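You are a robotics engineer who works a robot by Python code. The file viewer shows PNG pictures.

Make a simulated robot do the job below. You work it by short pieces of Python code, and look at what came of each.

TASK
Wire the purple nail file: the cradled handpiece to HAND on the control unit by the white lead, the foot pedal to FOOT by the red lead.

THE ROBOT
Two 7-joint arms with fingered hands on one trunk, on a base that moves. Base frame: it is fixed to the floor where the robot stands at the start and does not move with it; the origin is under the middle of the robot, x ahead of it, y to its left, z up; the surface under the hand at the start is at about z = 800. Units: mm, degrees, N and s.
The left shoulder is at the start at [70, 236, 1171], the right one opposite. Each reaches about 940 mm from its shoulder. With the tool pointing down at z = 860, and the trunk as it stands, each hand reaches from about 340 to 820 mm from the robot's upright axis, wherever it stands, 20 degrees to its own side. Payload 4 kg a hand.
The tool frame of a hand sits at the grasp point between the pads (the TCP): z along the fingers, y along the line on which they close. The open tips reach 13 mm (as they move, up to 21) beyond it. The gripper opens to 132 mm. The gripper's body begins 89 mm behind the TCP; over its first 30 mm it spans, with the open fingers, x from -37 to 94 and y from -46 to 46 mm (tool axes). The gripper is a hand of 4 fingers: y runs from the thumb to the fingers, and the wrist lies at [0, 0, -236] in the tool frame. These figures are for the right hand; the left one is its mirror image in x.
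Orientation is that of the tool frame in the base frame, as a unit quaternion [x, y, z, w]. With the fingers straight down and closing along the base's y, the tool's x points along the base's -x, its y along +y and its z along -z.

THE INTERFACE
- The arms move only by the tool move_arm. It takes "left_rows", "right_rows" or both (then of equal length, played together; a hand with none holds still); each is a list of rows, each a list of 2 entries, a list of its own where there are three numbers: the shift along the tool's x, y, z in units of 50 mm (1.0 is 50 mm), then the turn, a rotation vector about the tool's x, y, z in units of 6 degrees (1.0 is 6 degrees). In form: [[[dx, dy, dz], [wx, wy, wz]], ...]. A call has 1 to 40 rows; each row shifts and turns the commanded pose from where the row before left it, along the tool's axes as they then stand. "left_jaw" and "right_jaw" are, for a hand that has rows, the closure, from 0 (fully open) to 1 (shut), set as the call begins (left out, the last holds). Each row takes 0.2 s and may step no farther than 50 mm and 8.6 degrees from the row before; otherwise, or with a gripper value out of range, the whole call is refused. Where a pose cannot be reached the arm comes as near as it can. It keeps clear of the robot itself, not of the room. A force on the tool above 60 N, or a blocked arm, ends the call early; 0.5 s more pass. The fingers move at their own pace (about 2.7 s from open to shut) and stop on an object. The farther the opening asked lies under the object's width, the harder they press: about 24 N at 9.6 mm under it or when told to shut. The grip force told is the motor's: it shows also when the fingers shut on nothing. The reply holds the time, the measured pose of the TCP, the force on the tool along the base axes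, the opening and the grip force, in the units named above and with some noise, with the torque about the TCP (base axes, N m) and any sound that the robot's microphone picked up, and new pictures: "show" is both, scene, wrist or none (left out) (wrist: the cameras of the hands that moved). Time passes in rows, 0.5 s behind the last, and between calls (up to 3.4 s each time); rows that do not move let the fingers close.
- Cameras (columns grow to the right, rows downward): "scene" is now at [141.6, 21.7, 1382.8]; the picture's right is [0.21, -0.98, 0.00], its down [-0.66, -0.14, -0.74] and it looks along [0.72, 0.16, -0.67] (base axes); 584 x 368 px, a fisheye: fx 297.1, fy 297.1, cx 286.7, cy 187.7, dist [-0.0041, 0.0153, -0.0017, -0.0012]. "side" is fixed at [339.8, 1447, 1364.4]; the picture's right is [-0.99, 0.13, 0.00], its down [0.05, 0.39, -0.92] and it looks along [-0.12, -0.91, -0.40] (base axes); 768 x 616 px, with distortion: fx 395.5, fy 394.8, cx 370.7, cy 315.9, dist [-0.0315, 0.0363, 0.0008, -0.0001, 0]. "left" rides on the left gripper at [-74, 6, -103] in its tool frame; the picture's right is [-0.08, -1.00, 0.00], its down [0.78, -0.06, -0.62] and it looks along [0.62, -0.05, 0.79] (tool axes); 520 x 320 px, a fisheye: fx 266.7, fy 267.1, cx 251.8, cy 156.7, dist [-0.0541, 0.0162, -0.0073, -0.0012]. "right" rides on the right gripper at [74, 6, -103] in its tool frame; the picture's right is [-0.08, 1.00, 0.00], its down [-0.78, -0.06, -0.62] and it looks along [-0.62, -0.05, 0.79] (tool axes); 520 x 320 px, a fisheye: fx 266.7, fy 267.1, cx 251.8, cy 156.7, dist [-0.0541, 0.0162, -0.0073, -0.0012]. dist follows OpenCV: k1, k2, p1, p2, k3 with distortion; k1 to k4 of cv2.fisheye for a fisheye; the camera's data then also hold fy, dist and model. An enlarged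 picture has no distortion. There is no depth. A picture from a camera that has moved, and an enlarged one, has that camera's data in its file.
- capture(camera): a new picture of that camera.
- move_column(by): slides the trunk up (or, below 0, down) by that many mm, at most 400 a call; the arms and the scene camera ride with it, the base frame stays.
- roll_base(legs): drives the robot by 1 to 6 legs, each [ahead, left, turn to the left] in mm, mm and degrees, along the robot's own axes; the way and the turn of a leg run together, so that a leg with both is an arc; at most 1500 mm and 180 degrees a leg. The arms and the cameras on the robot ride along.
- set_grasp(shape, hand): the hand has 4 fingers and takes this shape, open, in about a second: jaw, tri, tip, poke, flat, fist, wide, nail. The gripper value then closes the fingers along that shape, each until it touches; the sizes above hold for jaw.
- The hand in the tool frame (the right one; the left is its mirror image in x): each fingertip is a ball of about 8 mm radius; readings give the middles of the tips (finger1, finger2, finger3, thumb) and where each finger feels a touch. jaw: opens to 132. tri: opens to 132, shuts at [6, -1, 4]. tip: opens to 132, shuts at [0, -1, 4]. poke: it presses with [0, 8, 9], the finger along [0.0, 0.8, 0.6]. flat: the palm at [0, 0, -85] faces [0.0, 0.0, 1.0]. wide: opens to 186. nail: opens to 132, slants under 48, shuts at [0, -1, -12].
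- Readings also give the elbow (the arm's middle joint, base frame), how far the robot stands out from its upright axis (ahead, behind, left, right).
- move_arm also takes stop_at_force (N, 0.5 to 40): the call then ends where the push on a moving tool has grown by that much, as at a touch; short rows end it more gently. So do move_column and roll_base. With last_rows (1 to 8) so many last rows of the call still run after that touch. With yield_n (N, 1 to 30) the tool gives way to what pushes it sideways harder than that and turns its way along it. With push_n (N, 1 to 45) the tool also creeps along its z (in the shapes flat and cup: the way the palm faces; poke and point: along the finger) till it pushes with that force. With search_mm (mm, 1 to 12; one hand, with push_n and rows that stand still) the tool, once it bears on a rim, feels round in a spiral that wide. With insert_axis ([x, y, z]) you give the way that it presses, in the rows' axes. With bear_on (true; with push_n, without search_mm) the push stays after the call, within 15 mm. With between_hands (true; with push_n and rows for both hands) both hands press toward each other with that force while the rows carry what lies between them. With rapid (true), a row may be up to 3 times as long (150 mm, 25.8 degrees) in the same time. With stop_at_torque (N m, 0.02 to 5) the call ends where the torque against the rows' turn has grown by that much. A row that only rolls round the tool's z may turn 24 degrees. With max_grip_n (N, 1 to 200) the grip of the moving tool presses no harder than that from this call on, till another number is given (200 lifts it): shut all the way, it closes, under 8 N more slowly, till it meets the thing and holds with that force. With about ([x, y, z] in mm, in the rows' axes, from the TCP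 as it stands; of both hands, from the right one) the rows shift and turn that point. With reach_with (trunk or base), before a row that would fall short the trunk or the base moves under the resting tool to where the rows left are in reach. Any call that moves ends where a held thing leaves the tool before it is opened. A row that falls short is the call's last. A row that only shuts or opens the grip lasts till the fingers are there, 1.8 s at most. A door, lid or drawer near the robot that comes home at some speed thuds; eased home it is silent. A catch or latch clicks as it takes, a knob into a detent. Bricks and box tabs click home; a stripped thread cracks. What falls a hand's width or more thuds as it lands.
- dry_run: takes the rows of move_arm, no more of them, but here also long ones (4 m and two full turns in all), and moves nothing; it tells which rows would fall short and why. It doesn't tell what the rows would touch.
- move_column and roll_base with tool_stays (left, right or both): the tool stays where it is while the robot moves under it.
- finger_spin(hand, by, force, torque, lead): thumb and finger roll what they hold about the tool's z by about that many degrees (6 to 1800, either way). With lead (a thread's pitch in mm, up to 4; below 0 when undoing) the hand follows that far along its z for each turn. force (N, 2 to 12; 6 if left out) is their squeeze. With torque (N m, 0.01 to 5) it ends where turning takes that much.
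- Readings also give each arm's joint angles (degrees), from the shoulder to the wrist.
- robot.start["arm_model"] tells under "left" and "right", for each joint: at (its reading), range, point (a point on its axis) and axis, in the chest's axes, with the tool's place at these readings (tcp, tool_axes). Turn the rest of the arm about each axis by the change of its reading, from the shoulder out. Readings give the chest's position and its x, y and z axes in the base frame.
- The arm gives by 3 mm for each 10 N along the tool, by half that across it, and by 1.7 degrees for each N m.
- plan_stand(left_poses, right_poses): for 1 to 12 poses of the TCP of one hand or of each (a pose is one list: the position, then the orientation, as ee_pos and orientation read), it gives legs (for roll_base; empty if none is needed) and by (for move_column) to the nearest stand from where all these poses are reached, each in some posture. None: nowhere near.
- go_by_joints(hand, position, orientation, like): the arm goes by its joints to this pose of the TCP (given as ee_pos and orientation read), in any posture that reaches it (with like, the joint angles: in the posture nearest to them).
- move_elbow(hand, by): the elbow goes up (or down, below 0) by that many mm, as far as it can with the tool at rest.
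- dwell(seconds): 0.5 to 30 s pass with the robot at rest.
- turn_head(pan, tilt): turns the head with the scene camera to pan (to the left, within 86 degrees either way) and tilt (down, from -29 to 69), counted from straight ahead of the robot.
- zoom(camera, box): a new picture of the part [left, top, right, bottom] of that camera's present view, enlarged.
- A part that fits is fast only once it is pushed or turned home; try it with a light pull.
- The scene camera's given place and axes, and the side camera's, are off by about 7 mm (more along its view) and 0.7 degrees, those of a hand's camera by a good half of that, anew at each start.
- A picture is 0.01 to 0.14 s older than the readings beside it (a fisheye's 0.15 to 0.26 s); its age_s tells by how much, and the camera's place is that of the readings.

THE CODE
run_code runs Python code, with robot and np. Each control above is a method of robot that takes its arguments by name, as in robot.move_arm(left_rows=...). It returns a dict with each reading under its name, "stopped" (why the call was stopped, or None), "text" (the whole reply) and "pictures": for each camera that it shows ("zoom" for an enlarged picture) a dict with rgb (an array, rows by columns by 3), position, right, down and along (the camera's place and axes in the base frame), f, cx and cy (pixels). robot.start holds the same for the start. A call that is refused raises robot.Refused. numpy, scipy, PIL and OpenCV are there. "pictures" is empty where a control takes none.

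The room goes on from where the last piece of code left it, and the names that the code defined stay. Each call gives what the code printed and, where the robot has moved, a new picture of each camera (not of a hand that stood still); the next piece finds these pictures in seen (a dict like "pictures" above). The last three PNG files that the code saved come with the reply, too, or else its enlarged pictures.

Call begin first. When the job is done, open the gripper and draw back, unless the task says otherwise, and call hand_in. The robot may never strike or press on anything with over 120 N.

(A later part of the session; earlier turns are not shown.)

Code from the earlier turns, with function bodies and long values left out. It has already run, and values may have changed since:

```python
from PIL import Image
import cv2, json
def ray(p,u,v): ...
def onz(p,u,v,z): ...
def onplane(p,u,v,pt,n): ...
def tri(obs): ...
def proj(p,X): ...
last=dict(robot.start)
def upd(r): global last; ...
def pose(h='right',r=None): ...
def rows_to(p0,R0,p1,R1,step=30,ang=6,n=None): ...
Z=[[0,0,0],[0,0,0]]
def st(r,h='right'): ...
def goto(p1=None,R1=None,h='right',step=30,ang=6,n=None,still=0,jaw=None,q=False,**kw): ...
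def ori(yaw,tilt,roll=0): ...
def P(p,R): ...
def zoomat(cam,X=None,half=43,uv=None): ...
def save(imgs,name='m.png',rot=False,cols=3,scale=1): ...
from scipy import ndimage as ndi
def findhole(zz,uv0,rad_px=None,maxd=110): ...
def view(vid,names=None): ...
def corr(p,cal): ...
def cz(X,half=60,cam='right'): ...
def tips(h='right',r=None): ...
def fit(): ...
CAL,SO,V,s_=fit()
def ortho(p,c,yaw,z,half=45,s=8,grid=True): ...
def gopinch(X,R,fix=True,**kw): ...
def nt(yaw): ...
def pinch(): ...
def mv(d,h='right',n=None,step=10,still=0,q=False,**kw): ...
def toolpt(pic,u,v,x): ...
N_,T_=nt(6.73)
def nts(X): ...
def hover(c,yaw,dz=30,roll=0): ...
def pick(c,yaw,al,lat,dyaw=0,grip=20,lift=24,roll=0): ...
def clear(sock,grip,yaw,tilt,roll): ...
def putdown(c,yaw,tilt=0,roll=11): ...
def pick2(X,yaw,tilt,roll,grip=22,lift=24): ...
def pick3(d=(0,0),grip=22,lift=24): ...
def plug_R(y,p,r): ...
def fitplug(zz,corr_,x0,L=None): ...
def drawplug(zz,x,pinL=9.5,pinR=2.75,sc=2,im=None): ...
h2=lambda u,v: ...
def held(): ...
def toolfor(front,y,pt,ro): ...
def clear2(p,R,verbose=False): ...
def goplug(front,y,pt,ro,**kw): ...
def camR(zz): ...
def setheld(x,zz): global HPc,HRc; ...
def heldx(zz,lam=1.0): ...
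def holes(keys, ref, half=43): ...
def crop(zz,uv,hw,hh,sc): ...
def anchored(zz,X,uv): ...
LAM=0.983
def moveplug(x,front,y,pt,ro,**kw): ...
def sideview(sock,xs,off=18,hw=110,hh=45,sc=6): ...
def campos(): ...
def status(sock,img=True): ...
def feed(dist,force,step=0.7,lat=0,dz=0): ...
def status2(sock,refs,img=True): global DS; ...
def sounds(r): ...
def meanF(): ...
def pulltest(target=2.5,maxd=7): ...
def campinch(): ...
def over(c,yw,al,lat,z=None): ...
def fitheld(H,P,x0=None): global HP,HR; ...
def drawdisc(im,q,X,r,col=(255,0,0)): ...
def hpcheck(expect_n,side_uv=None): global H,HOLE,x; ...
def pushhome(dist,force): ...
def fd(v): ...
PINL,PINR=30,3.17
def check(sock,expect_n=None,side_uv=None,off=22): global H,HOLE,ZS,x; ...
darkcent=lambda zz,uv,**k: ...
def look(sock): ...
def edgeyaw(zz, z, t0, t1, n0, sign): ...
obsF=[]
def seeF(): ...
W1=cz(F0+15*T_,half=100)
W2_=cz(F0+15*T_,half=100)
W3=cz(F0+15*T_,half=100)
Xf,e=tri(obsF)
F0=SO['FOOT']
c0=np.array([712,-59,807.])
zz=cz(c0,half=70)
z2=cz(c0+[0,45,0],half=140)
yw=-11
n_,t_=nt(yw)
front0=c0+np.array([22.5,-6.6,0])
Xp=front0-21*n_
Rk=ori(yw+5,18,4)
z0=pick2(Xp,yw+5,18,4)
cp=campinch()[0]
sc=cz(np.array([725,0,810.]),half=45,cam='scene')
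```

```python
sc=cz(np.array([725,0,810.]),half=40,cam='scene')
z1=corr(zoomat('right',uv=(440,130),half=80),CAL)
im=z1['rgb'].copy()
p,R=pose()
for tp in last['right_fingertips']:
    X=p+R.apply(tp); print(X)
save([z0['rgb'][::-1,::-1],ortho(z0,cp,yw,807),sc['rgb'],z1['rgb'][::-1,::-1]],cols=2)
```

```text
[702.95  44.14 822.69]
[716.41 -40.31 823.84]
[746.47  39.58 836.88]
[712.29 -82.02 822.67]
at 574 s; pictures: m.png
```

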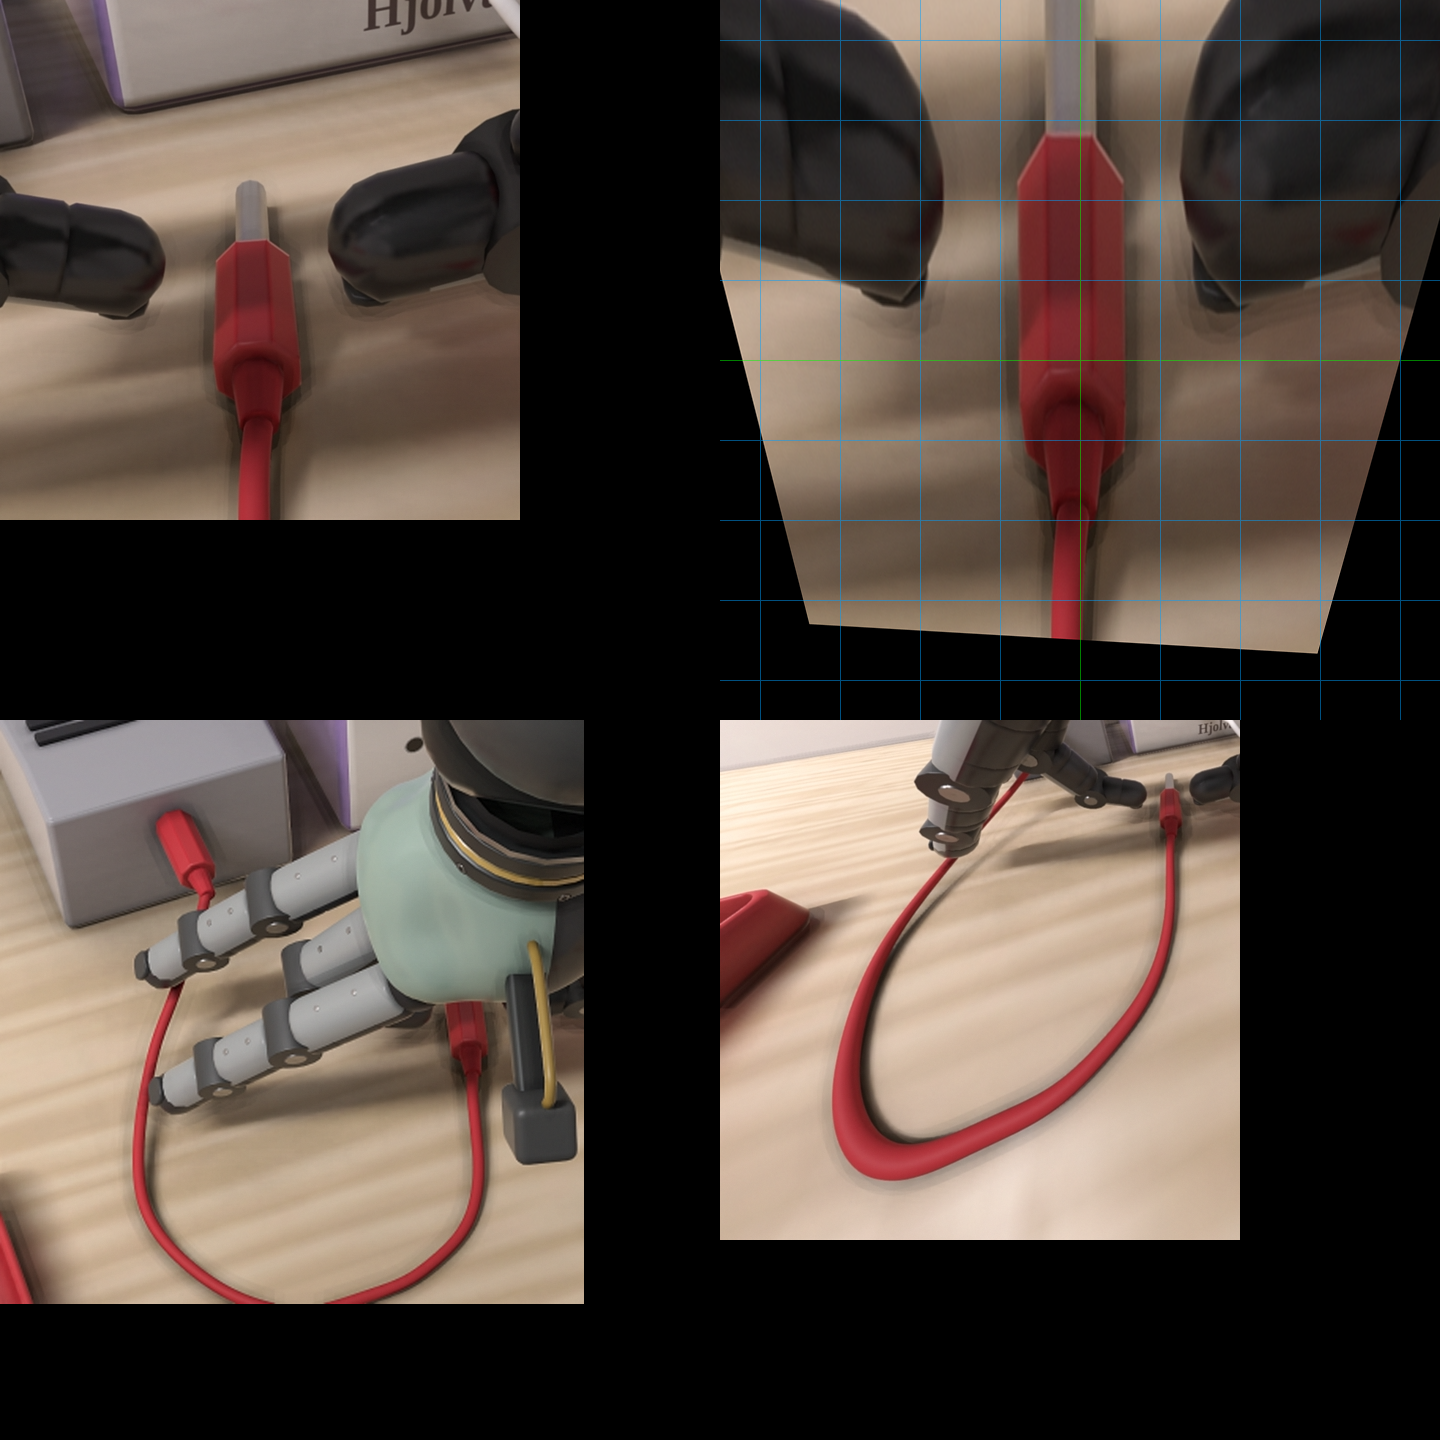

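```python
d=-2.5*n_+1.0*t_
pick3((d[0],d[1]),grip=22,lift=24)
print(last['text'])
```

```text
touch [712.31 -59.15 811.37] stopped in row 11 (right hand): the force on the tool changed by as much as was asked; the commanded pose now lies on the row's line, as far along as the tool got None
[712.91 -58.2  809.66] [None, None, None, [5.6, -23.2, -4.8]]
t 581.1 stop None pos [717.2 -55.  799. ] q [0.056, 0.986, 0.032, 0.157] F [-0.8, 1.2, 3.8] open 8.2 gf 5.5
[[23.1, 95.3, -5.3], [-1.1, 9.0, -10.9], [-22.9, 84.8, 1.3], [0.4, -15.6, -13.0]]
t 582.3 stop None pos [717.4 -54.5 799.5] q [0.056, 0.985, 0.034, 0.157] F [0.0, 2.0, 5.6] open 5.7 gf 22.0
[[23.6, 94.2, -5.6], [0.2, 9.1, -10.7], [-22.9, 80.2, 4.1], [-0.1, -15.4, -12.1]] [[25.6, 93.4, 0.9], [-1.0, 4.1, -7.7], None, [-2.3, -8.7, -7.9]]
t 583.8 stop None pos [716.2 -57.5 824.4] q [0.055, 0.986, 0.03, 0.157] F [0.3, 0.2, 1.1] open 5.8 gf 9.8
[[22.8, 87.9, -0.7], [-0.2, 10.5, -11.4], [-23.8, 77.7, 3.6], [-0.1, -15.4, -12.1]] [None, [0.5, 4.1, -9.4], None, [-0.9, -9.4, -9.3]]
t: 583.8
left_ee_pos: [469.1, 590.1, 1111.1]
left_orientation: [-0.048, 0.999, 0.0, 0.0]
left_wrist_force: [-0.2, -0.3, -0.3]
left_mean force: [0.17, 0.1, -0.07]
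left_torque: [0.0, 0.02, -0.01]
left_opening: 131.9
left_gripper_force: 0.0
left_shape: jaw
left_fingertips: [[-23.0, 74.4, 4.9], [0.5, 74.2, 4.0], [23.2, 73.6, 5.2], [-0.2, -75.7, 3.9]]
left_joint angles: [3.9, 133.6, 5.0, 114.7, -76.6, 42.9, -149.6]
left_elbow: [164.8, 593.8, 1432.0]
right_ee_pos: [716.2, -57.5, 824.4]
right_orientation: [0.055, 0.986, 0.03, 0.157]
right_wrist_force: [0.3, 0.2, 1.1]
right_mean force: [-0.01, -0.14, -0.02]
right_torque: [0.0, 0.01, -0.03]
right_opening: 5.8
right_gripper_force: 9.8
right_shape: nail
right_fingertips: [[22.8, 87.9, -0.7], [-0.2, 10.5, -11.4], [-23.8, 77.7, 3.6], [-0.1, -15.4, -12.1]]
right_touch: [-, [0.5, 4.1, -9.4], -, [-0.9, -9.4, -9.3]]
right_joint angles: [101.1, 42.7, -117.4, 109.0, -59.9, -14.9, 75.6]
right_elbow: [514.3, -313.8, 1229.8]
right joints allow a turn about the tool's z of: [100.0, -250.0]
trunk travel left (down, up): [-668.0, 272.0]
robot x, y, heading: [132.8, 104.3, 5.7]
stands out: [617.0, 288.0, 568.0, 529.0]
chest position: [132.7, 103.7, 1189.6]
chest axes: [[0.9953, 0.0966, -0.0029], [-0.0966, 0.9953, -0.0005], [0.0028, 0.0008, 1.0]]
head pan, tilt: [-22.0, 52.1]
at 584 s; pictures: scene, right, side, m.png
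```

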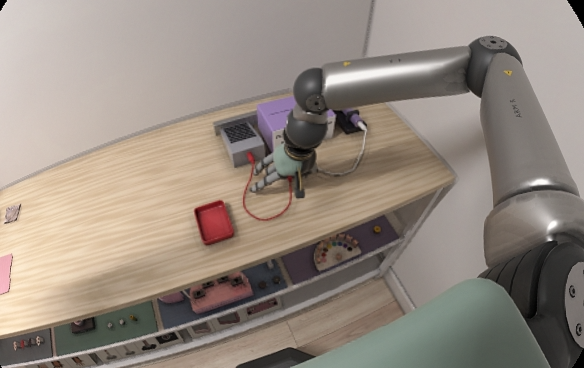

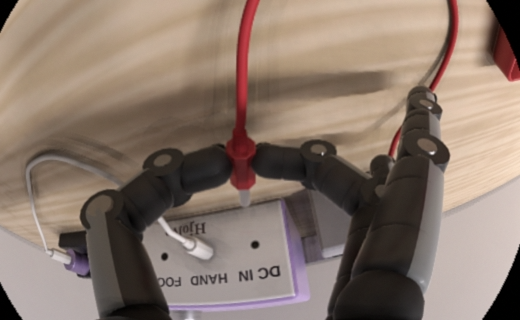

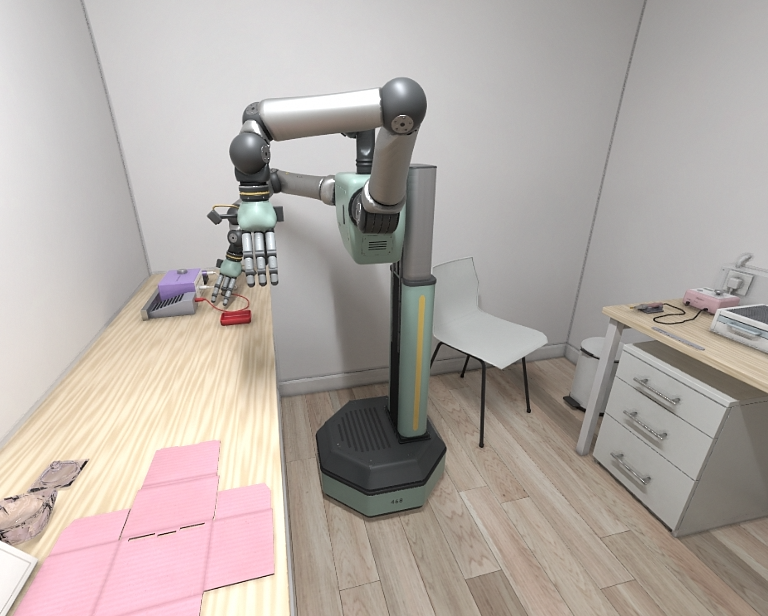

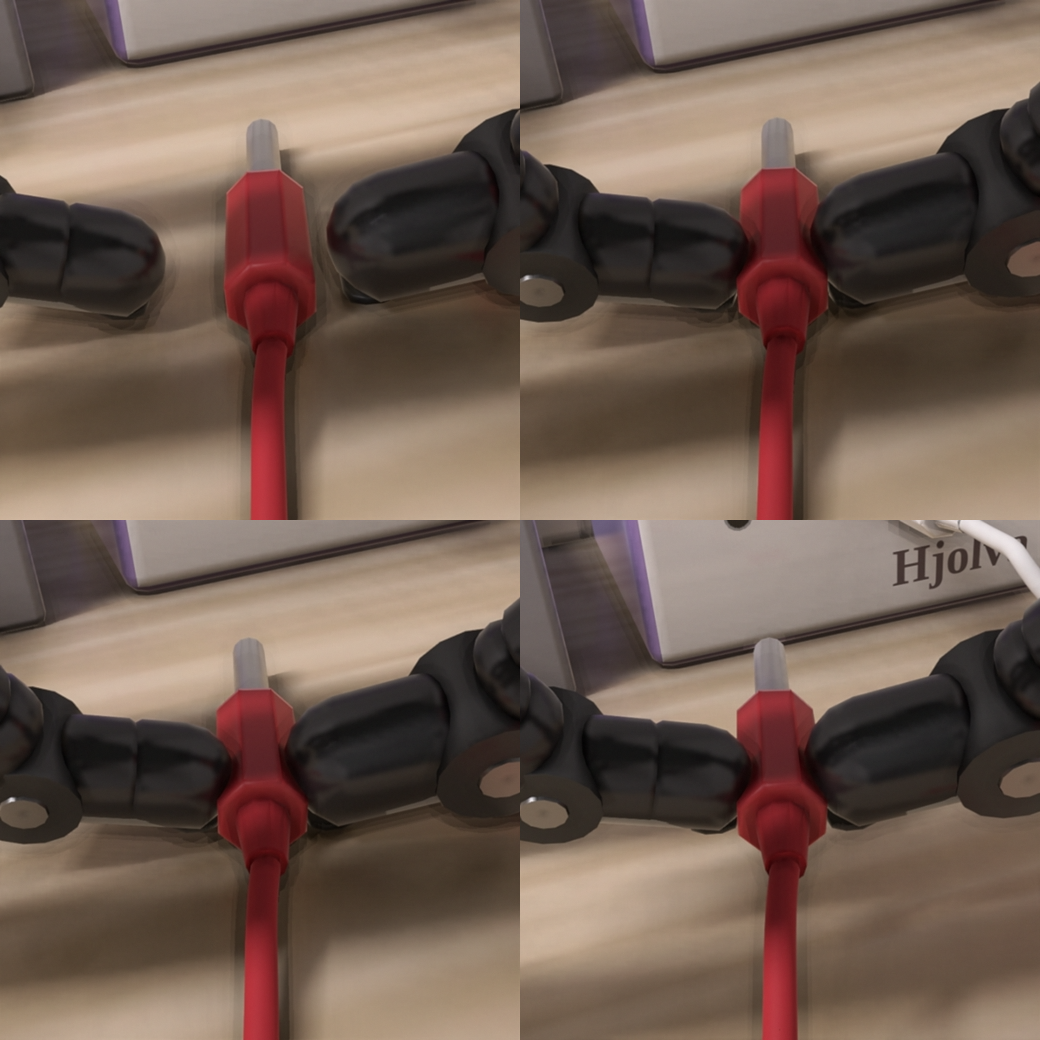

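```python
r=mv([0,0,25],step=6,still=3)
r=upd(robot.move_arm(right_rows=[Z]*10,right_jaw=1.0,max_grip_n=22)); st(r); print(r['right_fingertips'],r['right_touch'])
H=corr(zoomat('right',uv=(243,180),half=58),CAL)
save([H],scale=2)
```

```text
t 585.5 stop None pos [716.5 -56.7 847. ] q [0.055, 0.986, 0.03, 0.157] F [-0.4, -0.8, 0.4] open 5.8 gf 10.2
t 587.6 stop None pos [716.4 -56.7 847. ] q [0.055, 0.986, 0.03, 0.157] F [-0.3, -0.3, -0.8] open 5.8 gf 10.4
[[22.8, 87.9, -0.7], [-0.2, 10.5, -11.4], [-23.8, 77.7, 3.6], [-0.1, -15.4, -12.1]] [None, [0.3, 3.4, -10.1], None, [-1.2, -9.2, -8.7]]
at 588 s; pictures: scene, right, side, m.png
```

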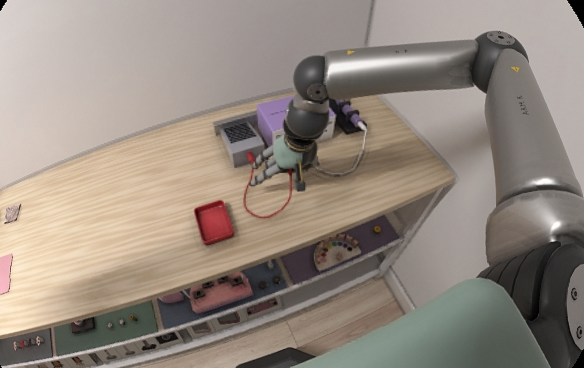

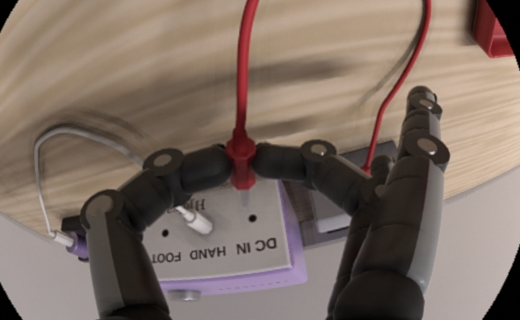

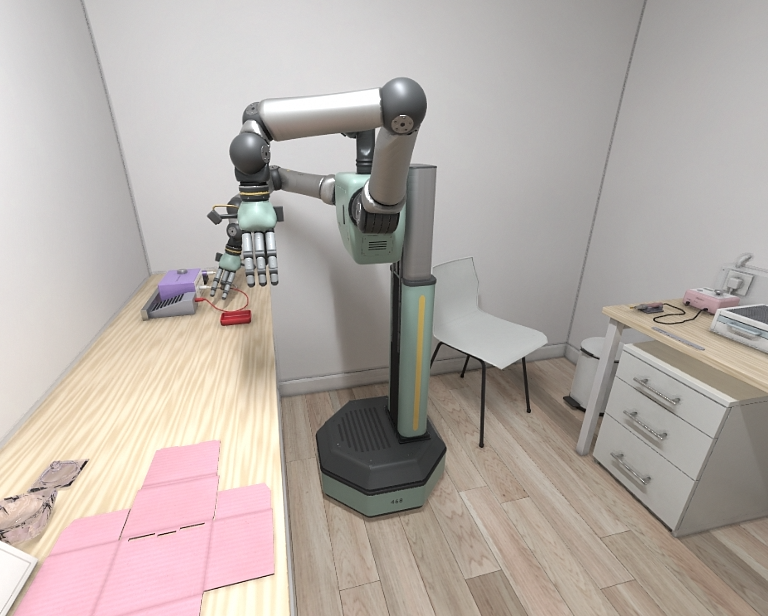

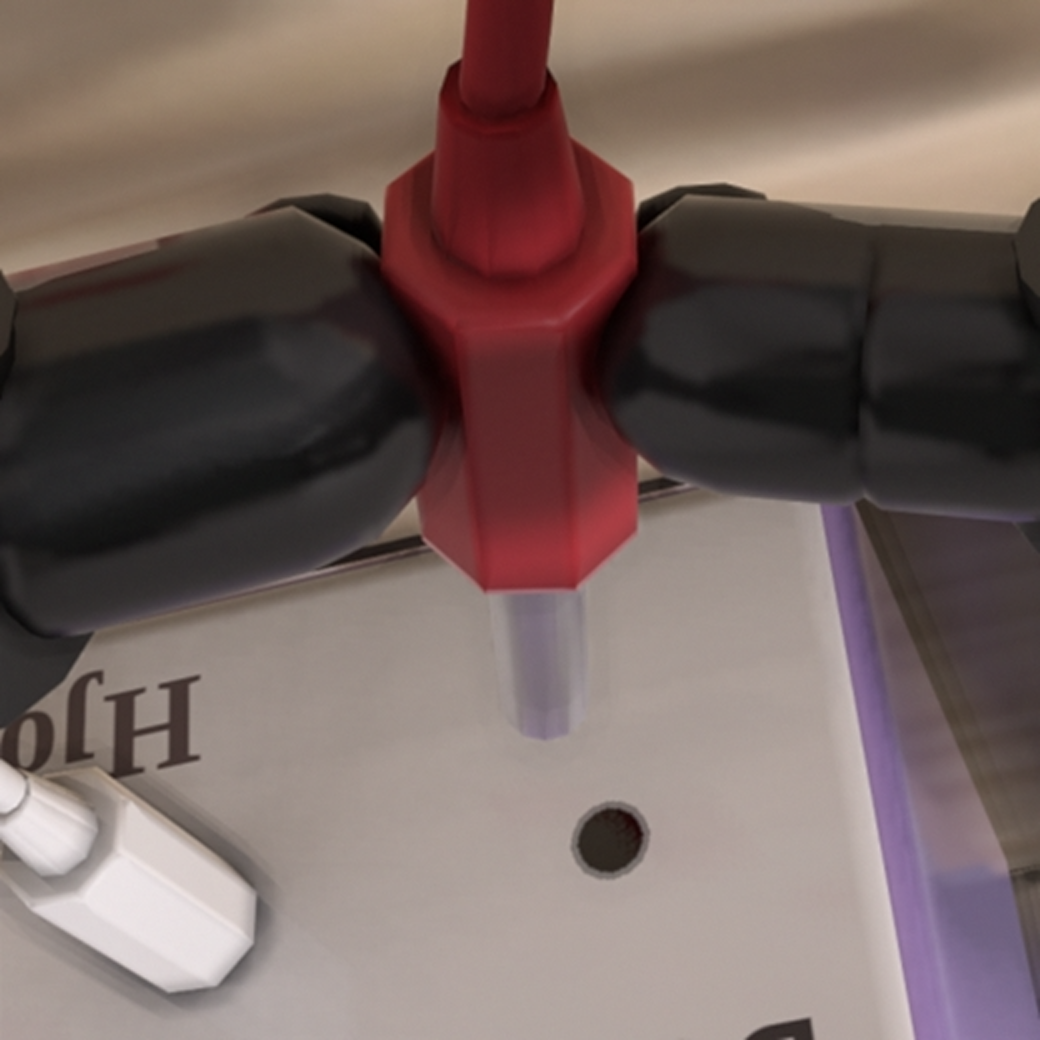

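```python
x0=np.r_[pinch()+20*n_,-11,0,0]
x=fitheld(H,[(577,589),(485,591),(637,532),(421,537),(633,184),(637,262),(386,188),(383,266),(460,325),(566,323)],x0)
save([drawplug(H,heldx(H),pinL=PINL,pinR=PINR)])
for ro in [40,45,50,53,56,60]:
    p,R=toolfor(F0,6.73,0,ro); print(ro,clear2(p,R), 'wrist',p+R.apply([0,0,-236]))
p1,R1=toolfor(F0,6.73,0,54)
p0,R0=pose()
rows=rows_to(p0,R0,p1,R1,30,6,None)
print(robot.dry_run(right_rows=rows)['text'][:900])
```

```text
fit [736.6  -63.66 851.99  -9.89   1.67   4.18] err 1.7218184706257489
front in tool [-19.4   -3.47  -1.11] axis [-0.96 -0.07  0.27] pinch in plug [-21.55  -0.08   4.68]
40 [(-6.9, 'unit', 'f3'), (10.4, 'unit', 'th'), (13.9, 'unit', 'mid'), (16.7, 'unit', 'palm')] wrist [ 769.87 -314.54 1007.33]
45 [(-1.9, 'unit', 'f3'), (10.4, 'unit', 'th'), (13.9, 'unit', 'mid'), (16.1, 'unit', 'palm')] wrist [ 771.51 -328.42  994.09]
50 [(3.1, 'unit', 'f3'), (10.4, 'unit', 'th'), (12.9, 'table', 'th'), (13.9, 'unit', 'mid')] wrist [ 773.01 -341.09  979.69]
53 [(5.9, 'unit', 'f3'), (9.6, 'table', 'th'), (10.4, 'unit', 'th'), (13.9, 'unit', 'mid')] wrist [ 773.83 -348.09  970.53]
56 [(6.3, 'table', 'th'), (8.0, 'unit', 'f3'), (10.4, 'unit', 'th'), (13.9, 'unit', 'mid')] wrist [ 774.6  -354.59  961.02]
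60 [(2.0, 'table', 'th'), (9.2, 'unit', 'f3'), (10.4, 'unit', 'th'), (13.9, 'unit', 'mid')] wrist [ 775.53 -362.48  947.83]
every row is in reach
right fingertips at the last pose, as now bent (base frame): [[781.0, -106.0, 906.0], [812.0, -161.0, 853.0], [828.0, -112.0, 904.0], [816.0, -176.0, 834.0]]
at 588 s; pictures: scene, side, m.png
```

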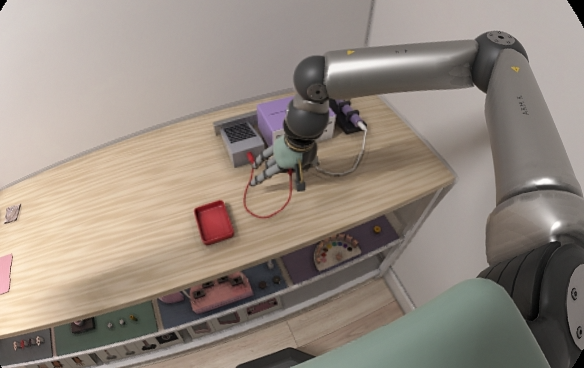

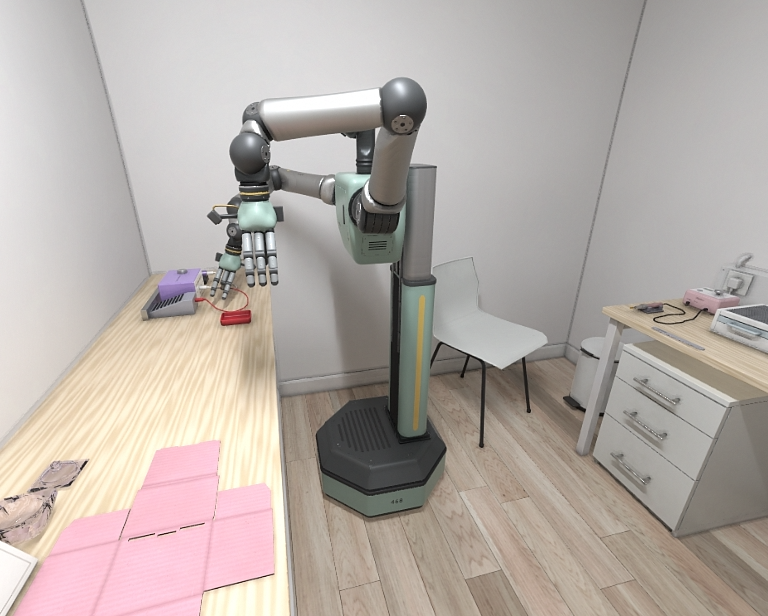

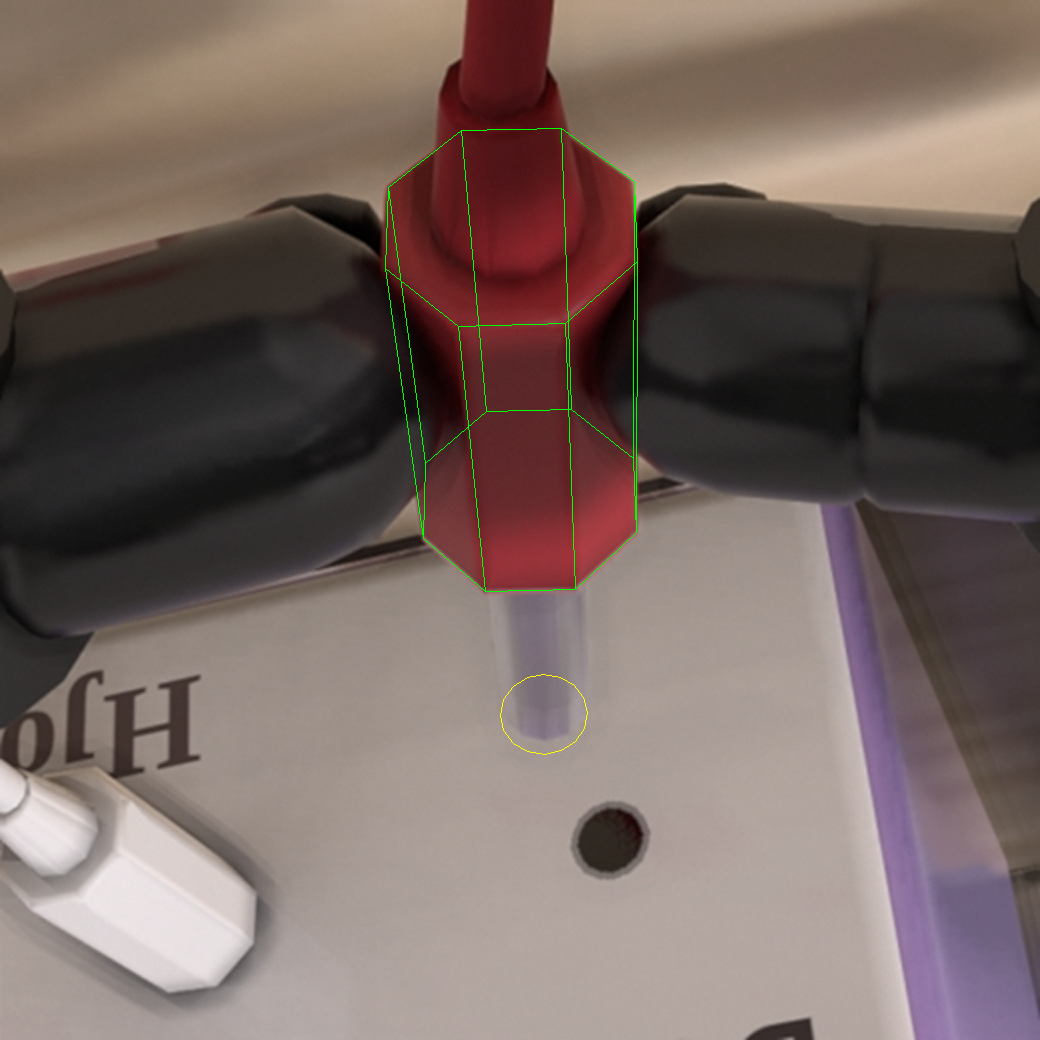

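```python
p,R=toolfor(np.r_[x[:2],885],-5,0,4)
r=goto(p,R,step=8,ang=3,q=True)
p,R=toolfor(F0-62*N_+[0,0,45],6.73,0,25)
r=goto(p,R,step=8,ang=3,still=2,stop_at_force=4)
print(r['right_elbow'],r['right_joint angles'],r['right_touch'],meanF())
sc=cz(np.array([730,-120,820.]),half=85,cam='scene')
save([sc])
```

```text
t 594.0 stop None pos [ 754.9 -167.8  881.7] q [-0.062, 0.963, 0.228, 0.129] F [-0.5, -0.2, -0.1] open 5.8 gf 9.9
[420.3, -412.1, 1216.2] [103.0, 65.6, -114.3, 94.0, -49.8, 19.0, 31.7] [None, [-0.2, 3.4, -9.0], None, [-0.7, -9.6, -8.9]] [ 0.18  0.07 -0.15]
at 595 s; pictures: scene, right, side, m.png
```

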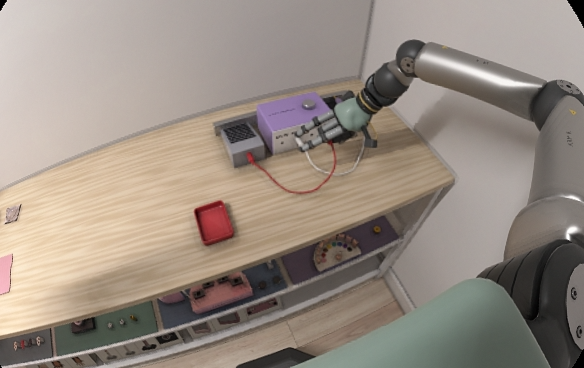

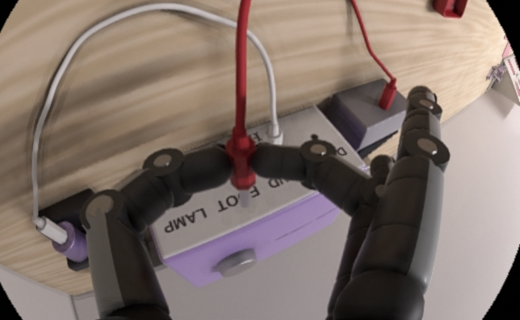

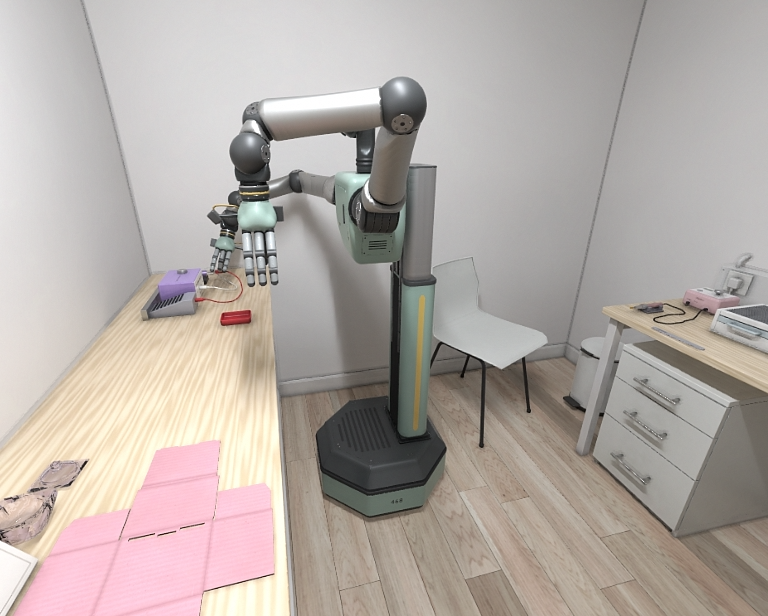

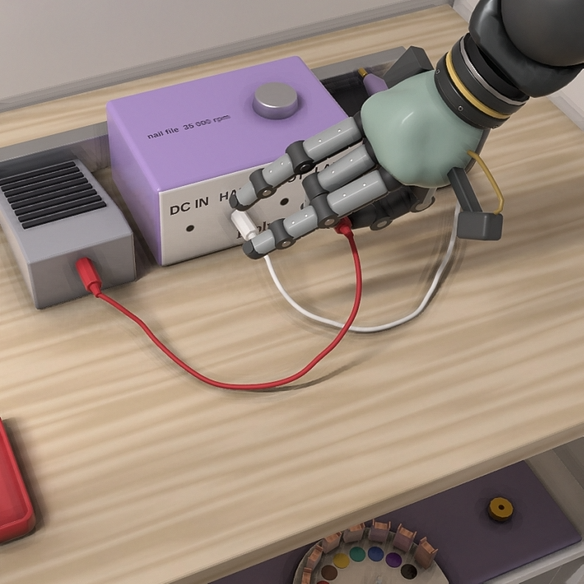

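```python
for dn,dz,ro in [(55,30,35),(48,15,44),(42,4,53)]:
    p,R=toolfor(F0-dn*N_+[0,0,dz],6.73,0,ro)
    print(clear2(p,R)[:2])
    r=goto(p,R,step=6,ang=2.5,still=1,stop_at_force=3)
    print(r['right_elbow'],r['right_joint angles'])
    if r['stopped'] or r['right_elbow'][1]<-440: break
```

```text
[(49.5, 'wplug', 'mid'), (53.1, 'unit', 'f3')]
t 596.1 stop None pos [ 762.2 -164.1  864.5] q [-0.047, 0.941, 0.312, 0.123] F [1.0, 0.2, -0.7] open 5.8 gf 10.1
[417.6, -412.0, 1196.0] [100.2, 65.8, -117.2, 88.7, -40.1, 29.5, 32.1]
[(33.0, 'table', 'th'), (39.1, 'wplug', 'mid')]
t 597.5 stop None pos [ 767.9 -163.   855.2] q [-0.036, 0.913, 0.387, 0.12] F [-0.5, -0.4, 0.0] open 5.8 gf 9.6
[421.7, -412.4, 1180.2] [93.1, 65.4, -115.0, 82.3, -32.2, 39.1, 32.7]
[(13.6, 'table', 'th'), (33.7, 'wplug', 'mid')]
t 598.9 stop None pos [ 775.2 -161.4  842. ] q [-0.019, 0.883, 0.454, 0.114] F [0.6, 0.5, 0.2] open 5.7 gf 10.1
[430.1, -404.8, 1155.3] [84.7, 63.8, -111.3, 75.2, -23.9, 48.3, 35.5]
at 599 s; pictures: scene, right, side
```

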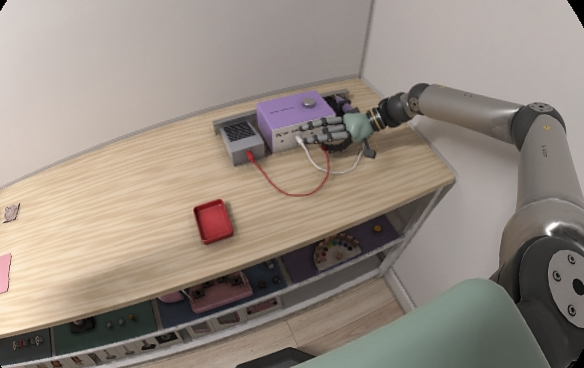

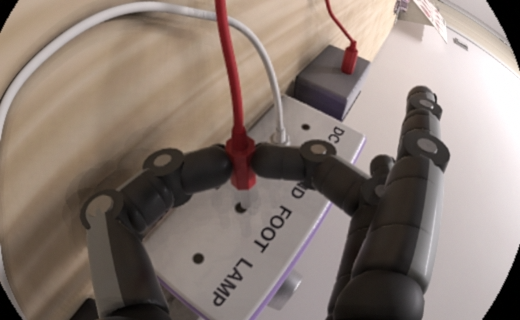

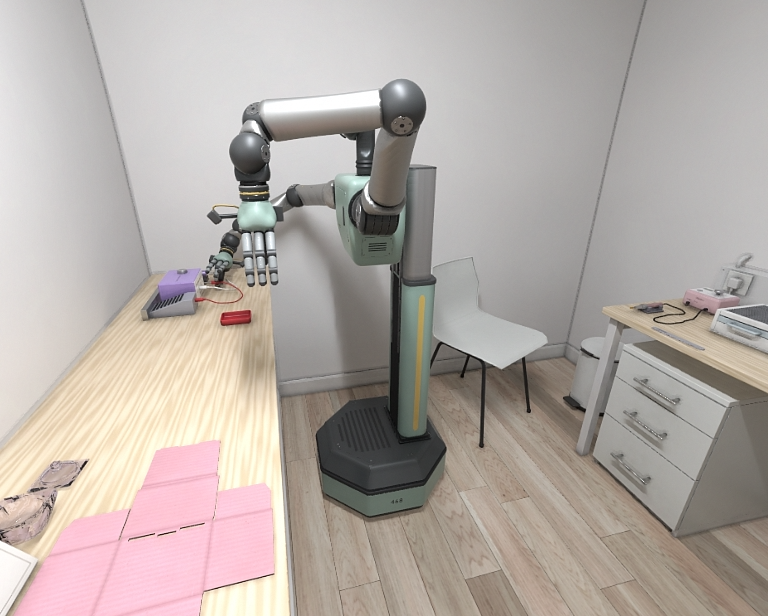

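```python
upd(robot.dwell(seconds=1))
H=corr(zoomat('right',uv=(243,180),half=58),CAL); x=heldx(H,LAM)
print(nts(x[:3]-F0),x[3:])
im=drawplug(H,heldx(H),pinL=27,pinR=PINR)
u=(proj(H,F0)+0.5)*2; cv2.circle(im,tuple(u.astype(int).tolist()),4,(0,0,255),-1)
save([im])
ZS=cz(F0-25*N_,half=32,cam='side')
cq=crop(ZS,proj(ZS,F0-22*N_),130,70,5)
save([cq['rgb'],drawplug(cq,x,sc=1,pinL=PINL,pinR=PINR)],'s.png',cols=1)
print(cq['rgb'].shape)
```

```text
[-40.62  -1.27   3.35] [ 6.32  0.24 52.83]
(700, 1300, 3)
at 600 s; pictures: scene, side, m.png, s.png
```

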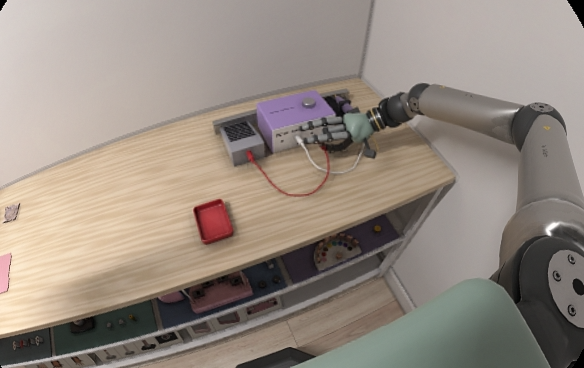

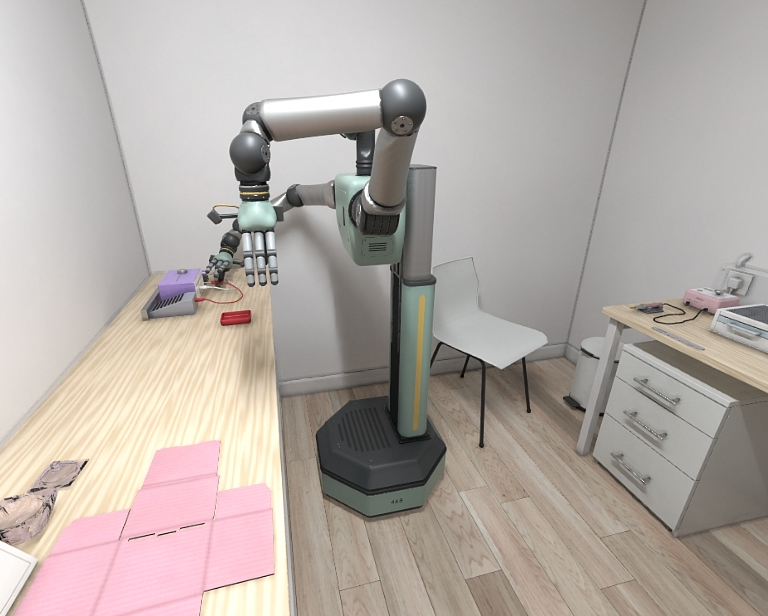

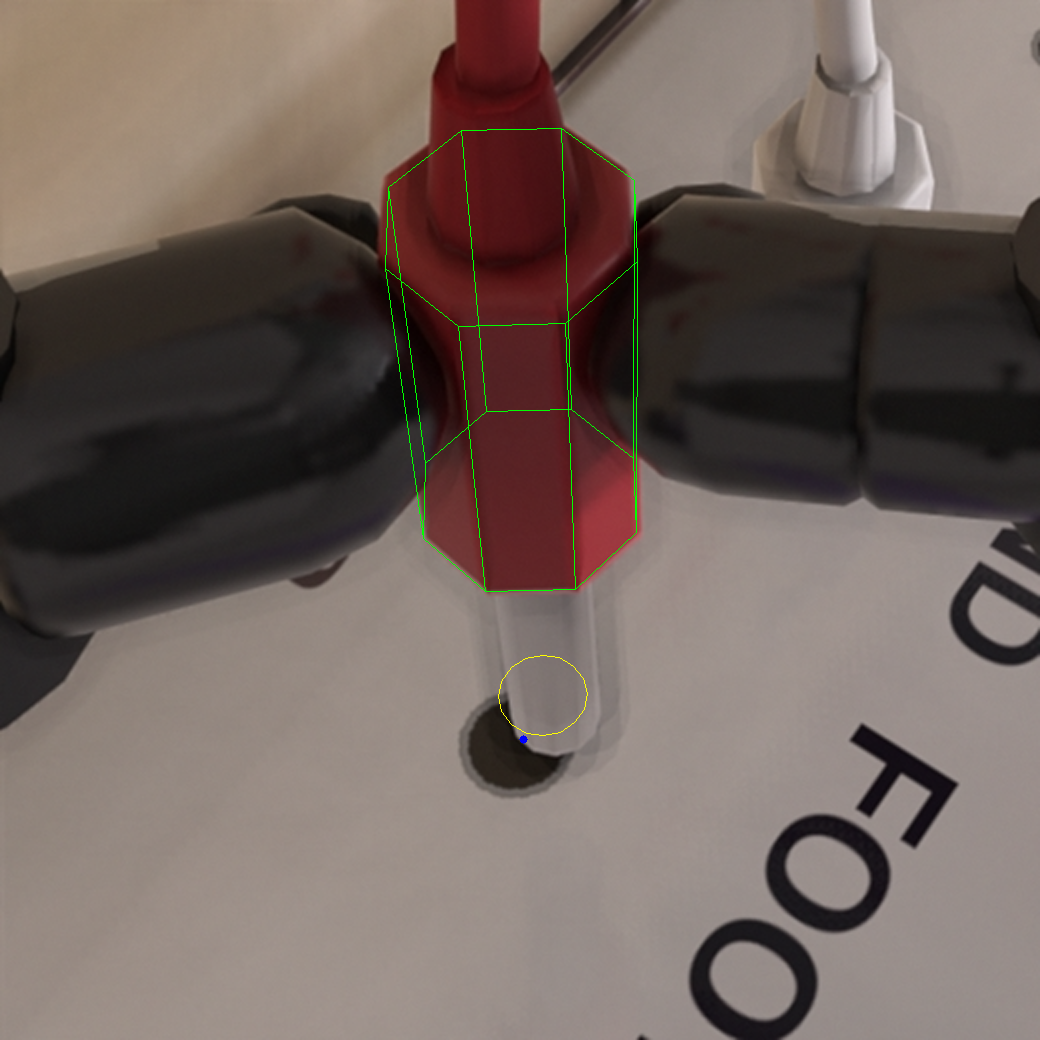

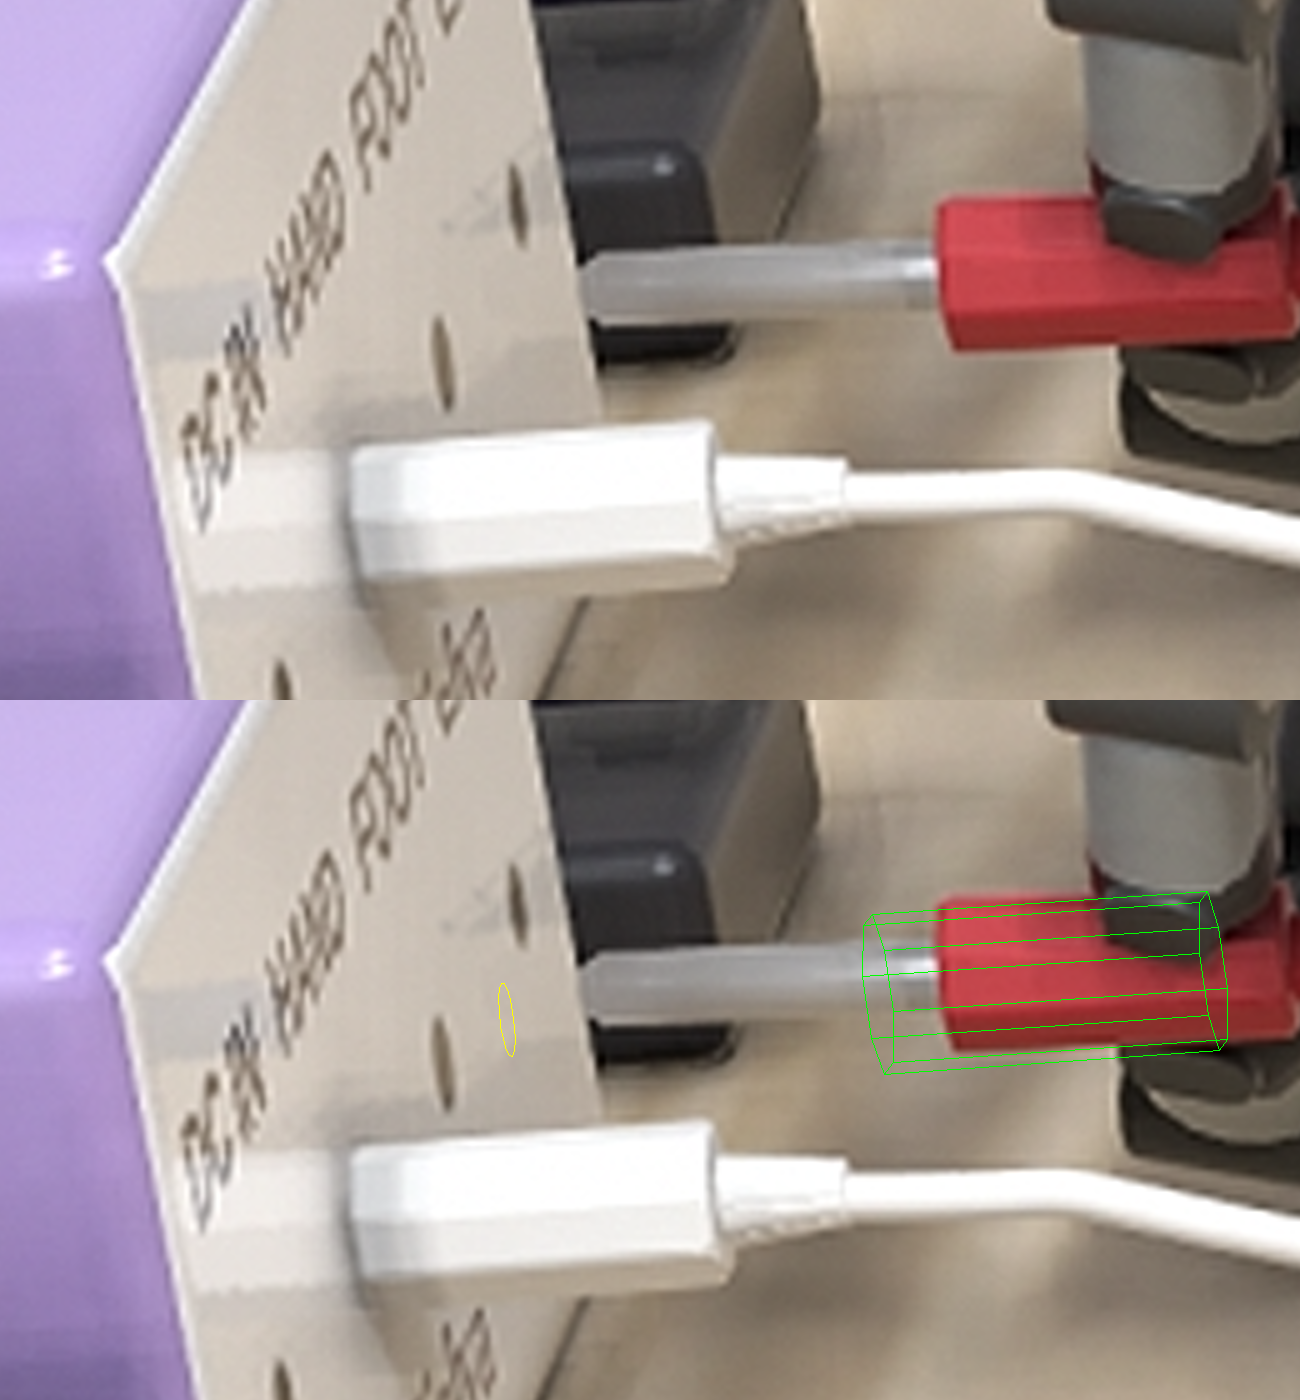

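```python
def bright(H,g=0.6):
    im=cv2.resize(H['rgb'],None,fx=2,fy=2,interpolation=cv2.INTER_CUBIC).astype(np.float32)
    return im
im=bright(H)
rch=np.clip((im[...,0]-40)*3.0,0,255).astype(np.uint8)
g=im.mean(2); gch=np.clip((g-110)*4.5,0,255).astype(np.uint8)
A=np.concatenate([rch[:850,300:720],gch[:850,300:720]],1)
A=cv2.resize(A,None,fx=1.5,fy=1.5,interpolation=cv2.INTER_CUBIC)
Image.fromarray(A).save('m.png')
```

```text
at 600 s; pictures: m.png
```

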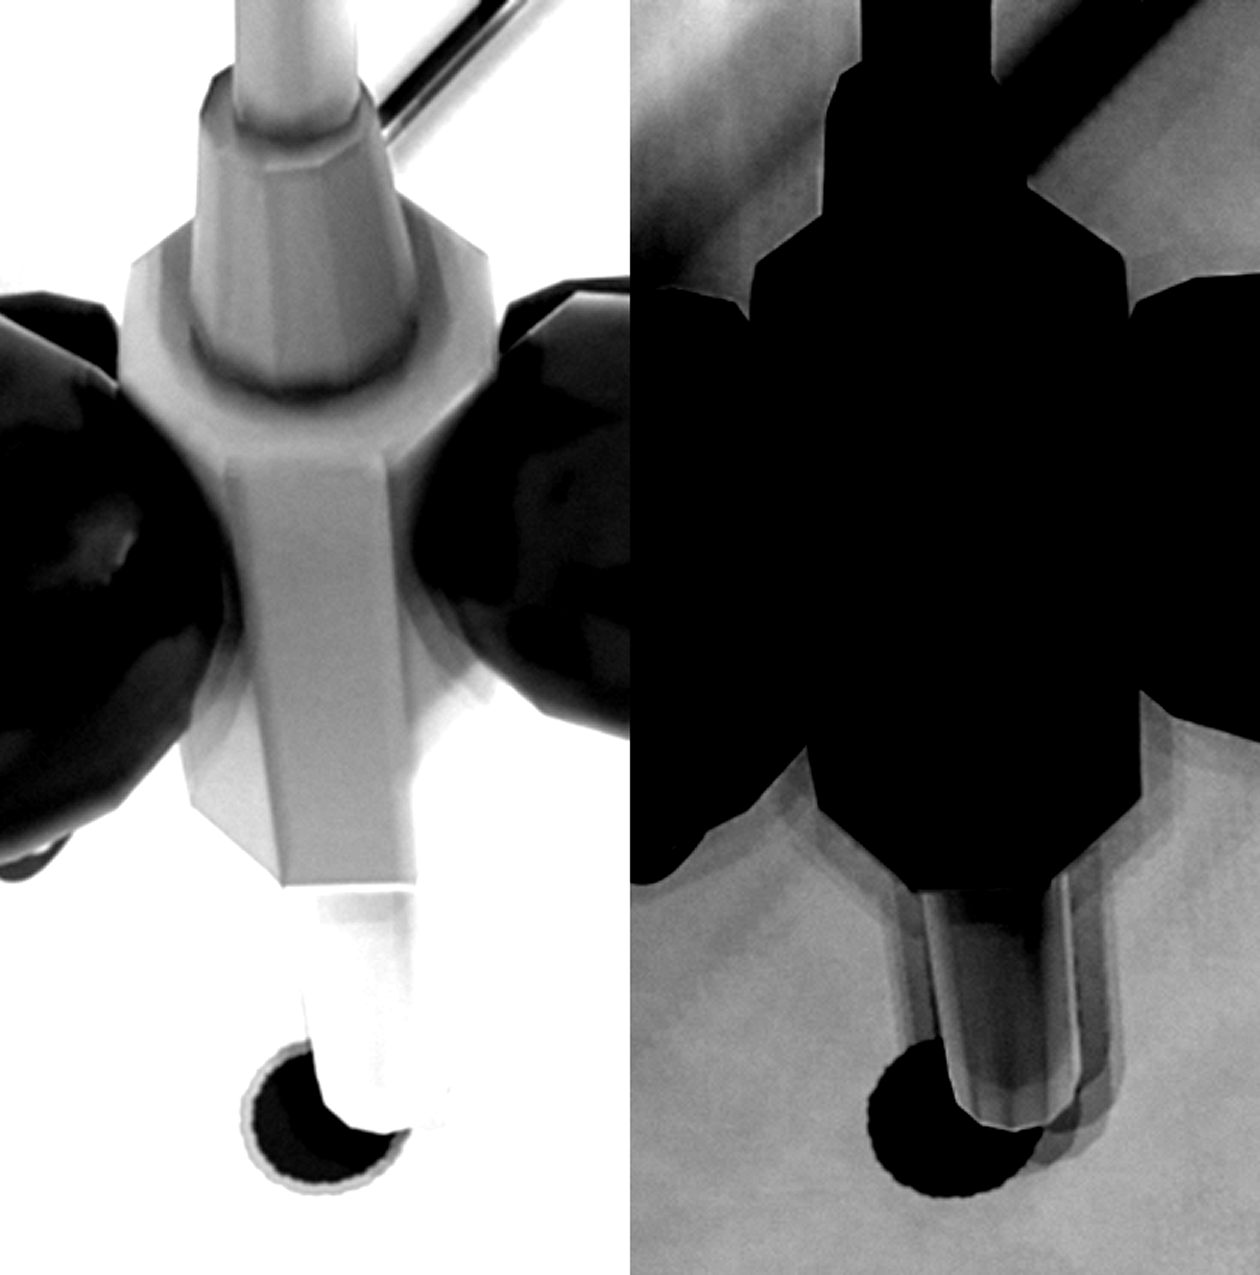

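```python
x=fitheld(H,[(578.6,592),(488.4,593),(640.7,531.3),(426,537),(627.3,169),None,(385.7,175.6),(378.7,253),(450.7,306.7),(557.3,304.7)])
HOLE=onplane(H,*h2(300+(954-630)/1.5,1118/1.5),F0,N_)
print('hole',nts(HOLE-F0),'plug-hole',nts(x[:3]-HOLE),x[3:],'tip',nts(x[:3]+plug_R(*x[3:]).apply([30,0,0])-HOLE))
im0=drawplug(H,heldx(H),pinL=27,pinR=PINR)
r=moveplug(x,HOLE-37*N_,6.73,0,53,step=2,ang=1,still=3,stop_at_force=2)
upd(robot.dwell(seconds=1))
def view(off=15,hole=(443,363)):
    global H,x,ZS
    H=corr(zoomat('right',uv=(243,180),half=58),CAL); x=heldx(H,LAM)
    print(nts(x[:3]-F0),x[3:],'elbow',last['right_elbow'])
    im=drawplug(H,heldx(H),pinL=27,pinR=PINR)
    ZS=cz(F0-25*N_,half=32,cam='side')
    cq=crop(ZS,proj(ZS,F0-22*N_),130,70,5)
    s_=cq['rgb'].copy(); d=proj(cq,F0-60*N_)-proj(cq,F0)
    a_=np.array(hole); cv2.line(s_,tuple(a_.tolist()),tuple((a_+d*1.1).astype(int).tolist()),(0,0,255),1)
    return im,s_
im,s_=view()
save([im0[:,200:850],im[:,200:850]]); save([s_],'s.png')
```

```text
fit [ 797.13 -166.01  843.58    5.08    2.67   53.69] err 1.5033088971811708
front in tool [-20.01  -2.87  -1.65] axis [-0.97 -0.05  0.23] pinch in plug [-21.74  -0.14   5.03]
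hole [ 0.   -0.76 -0.11] plug-hole [-40.56  -0.46   3.77] [ 5.08  2.67 53.69] tip [-10.61  -1.32   5.17]
t 601.5 stop None pos [ 778.4 -160.6  839.1] q [-0.023, 0.89, 0.448, 0.086] F [-0.7, 0.3, 0.1] open 5.7 gf 9.8
[-37.42   0.68   0.55] [ 6.86 -0.46 53.04] elbow [439.8, -392.5, 1162.5]
at 602 s; pictures: scene, side, m.png, s.png
```

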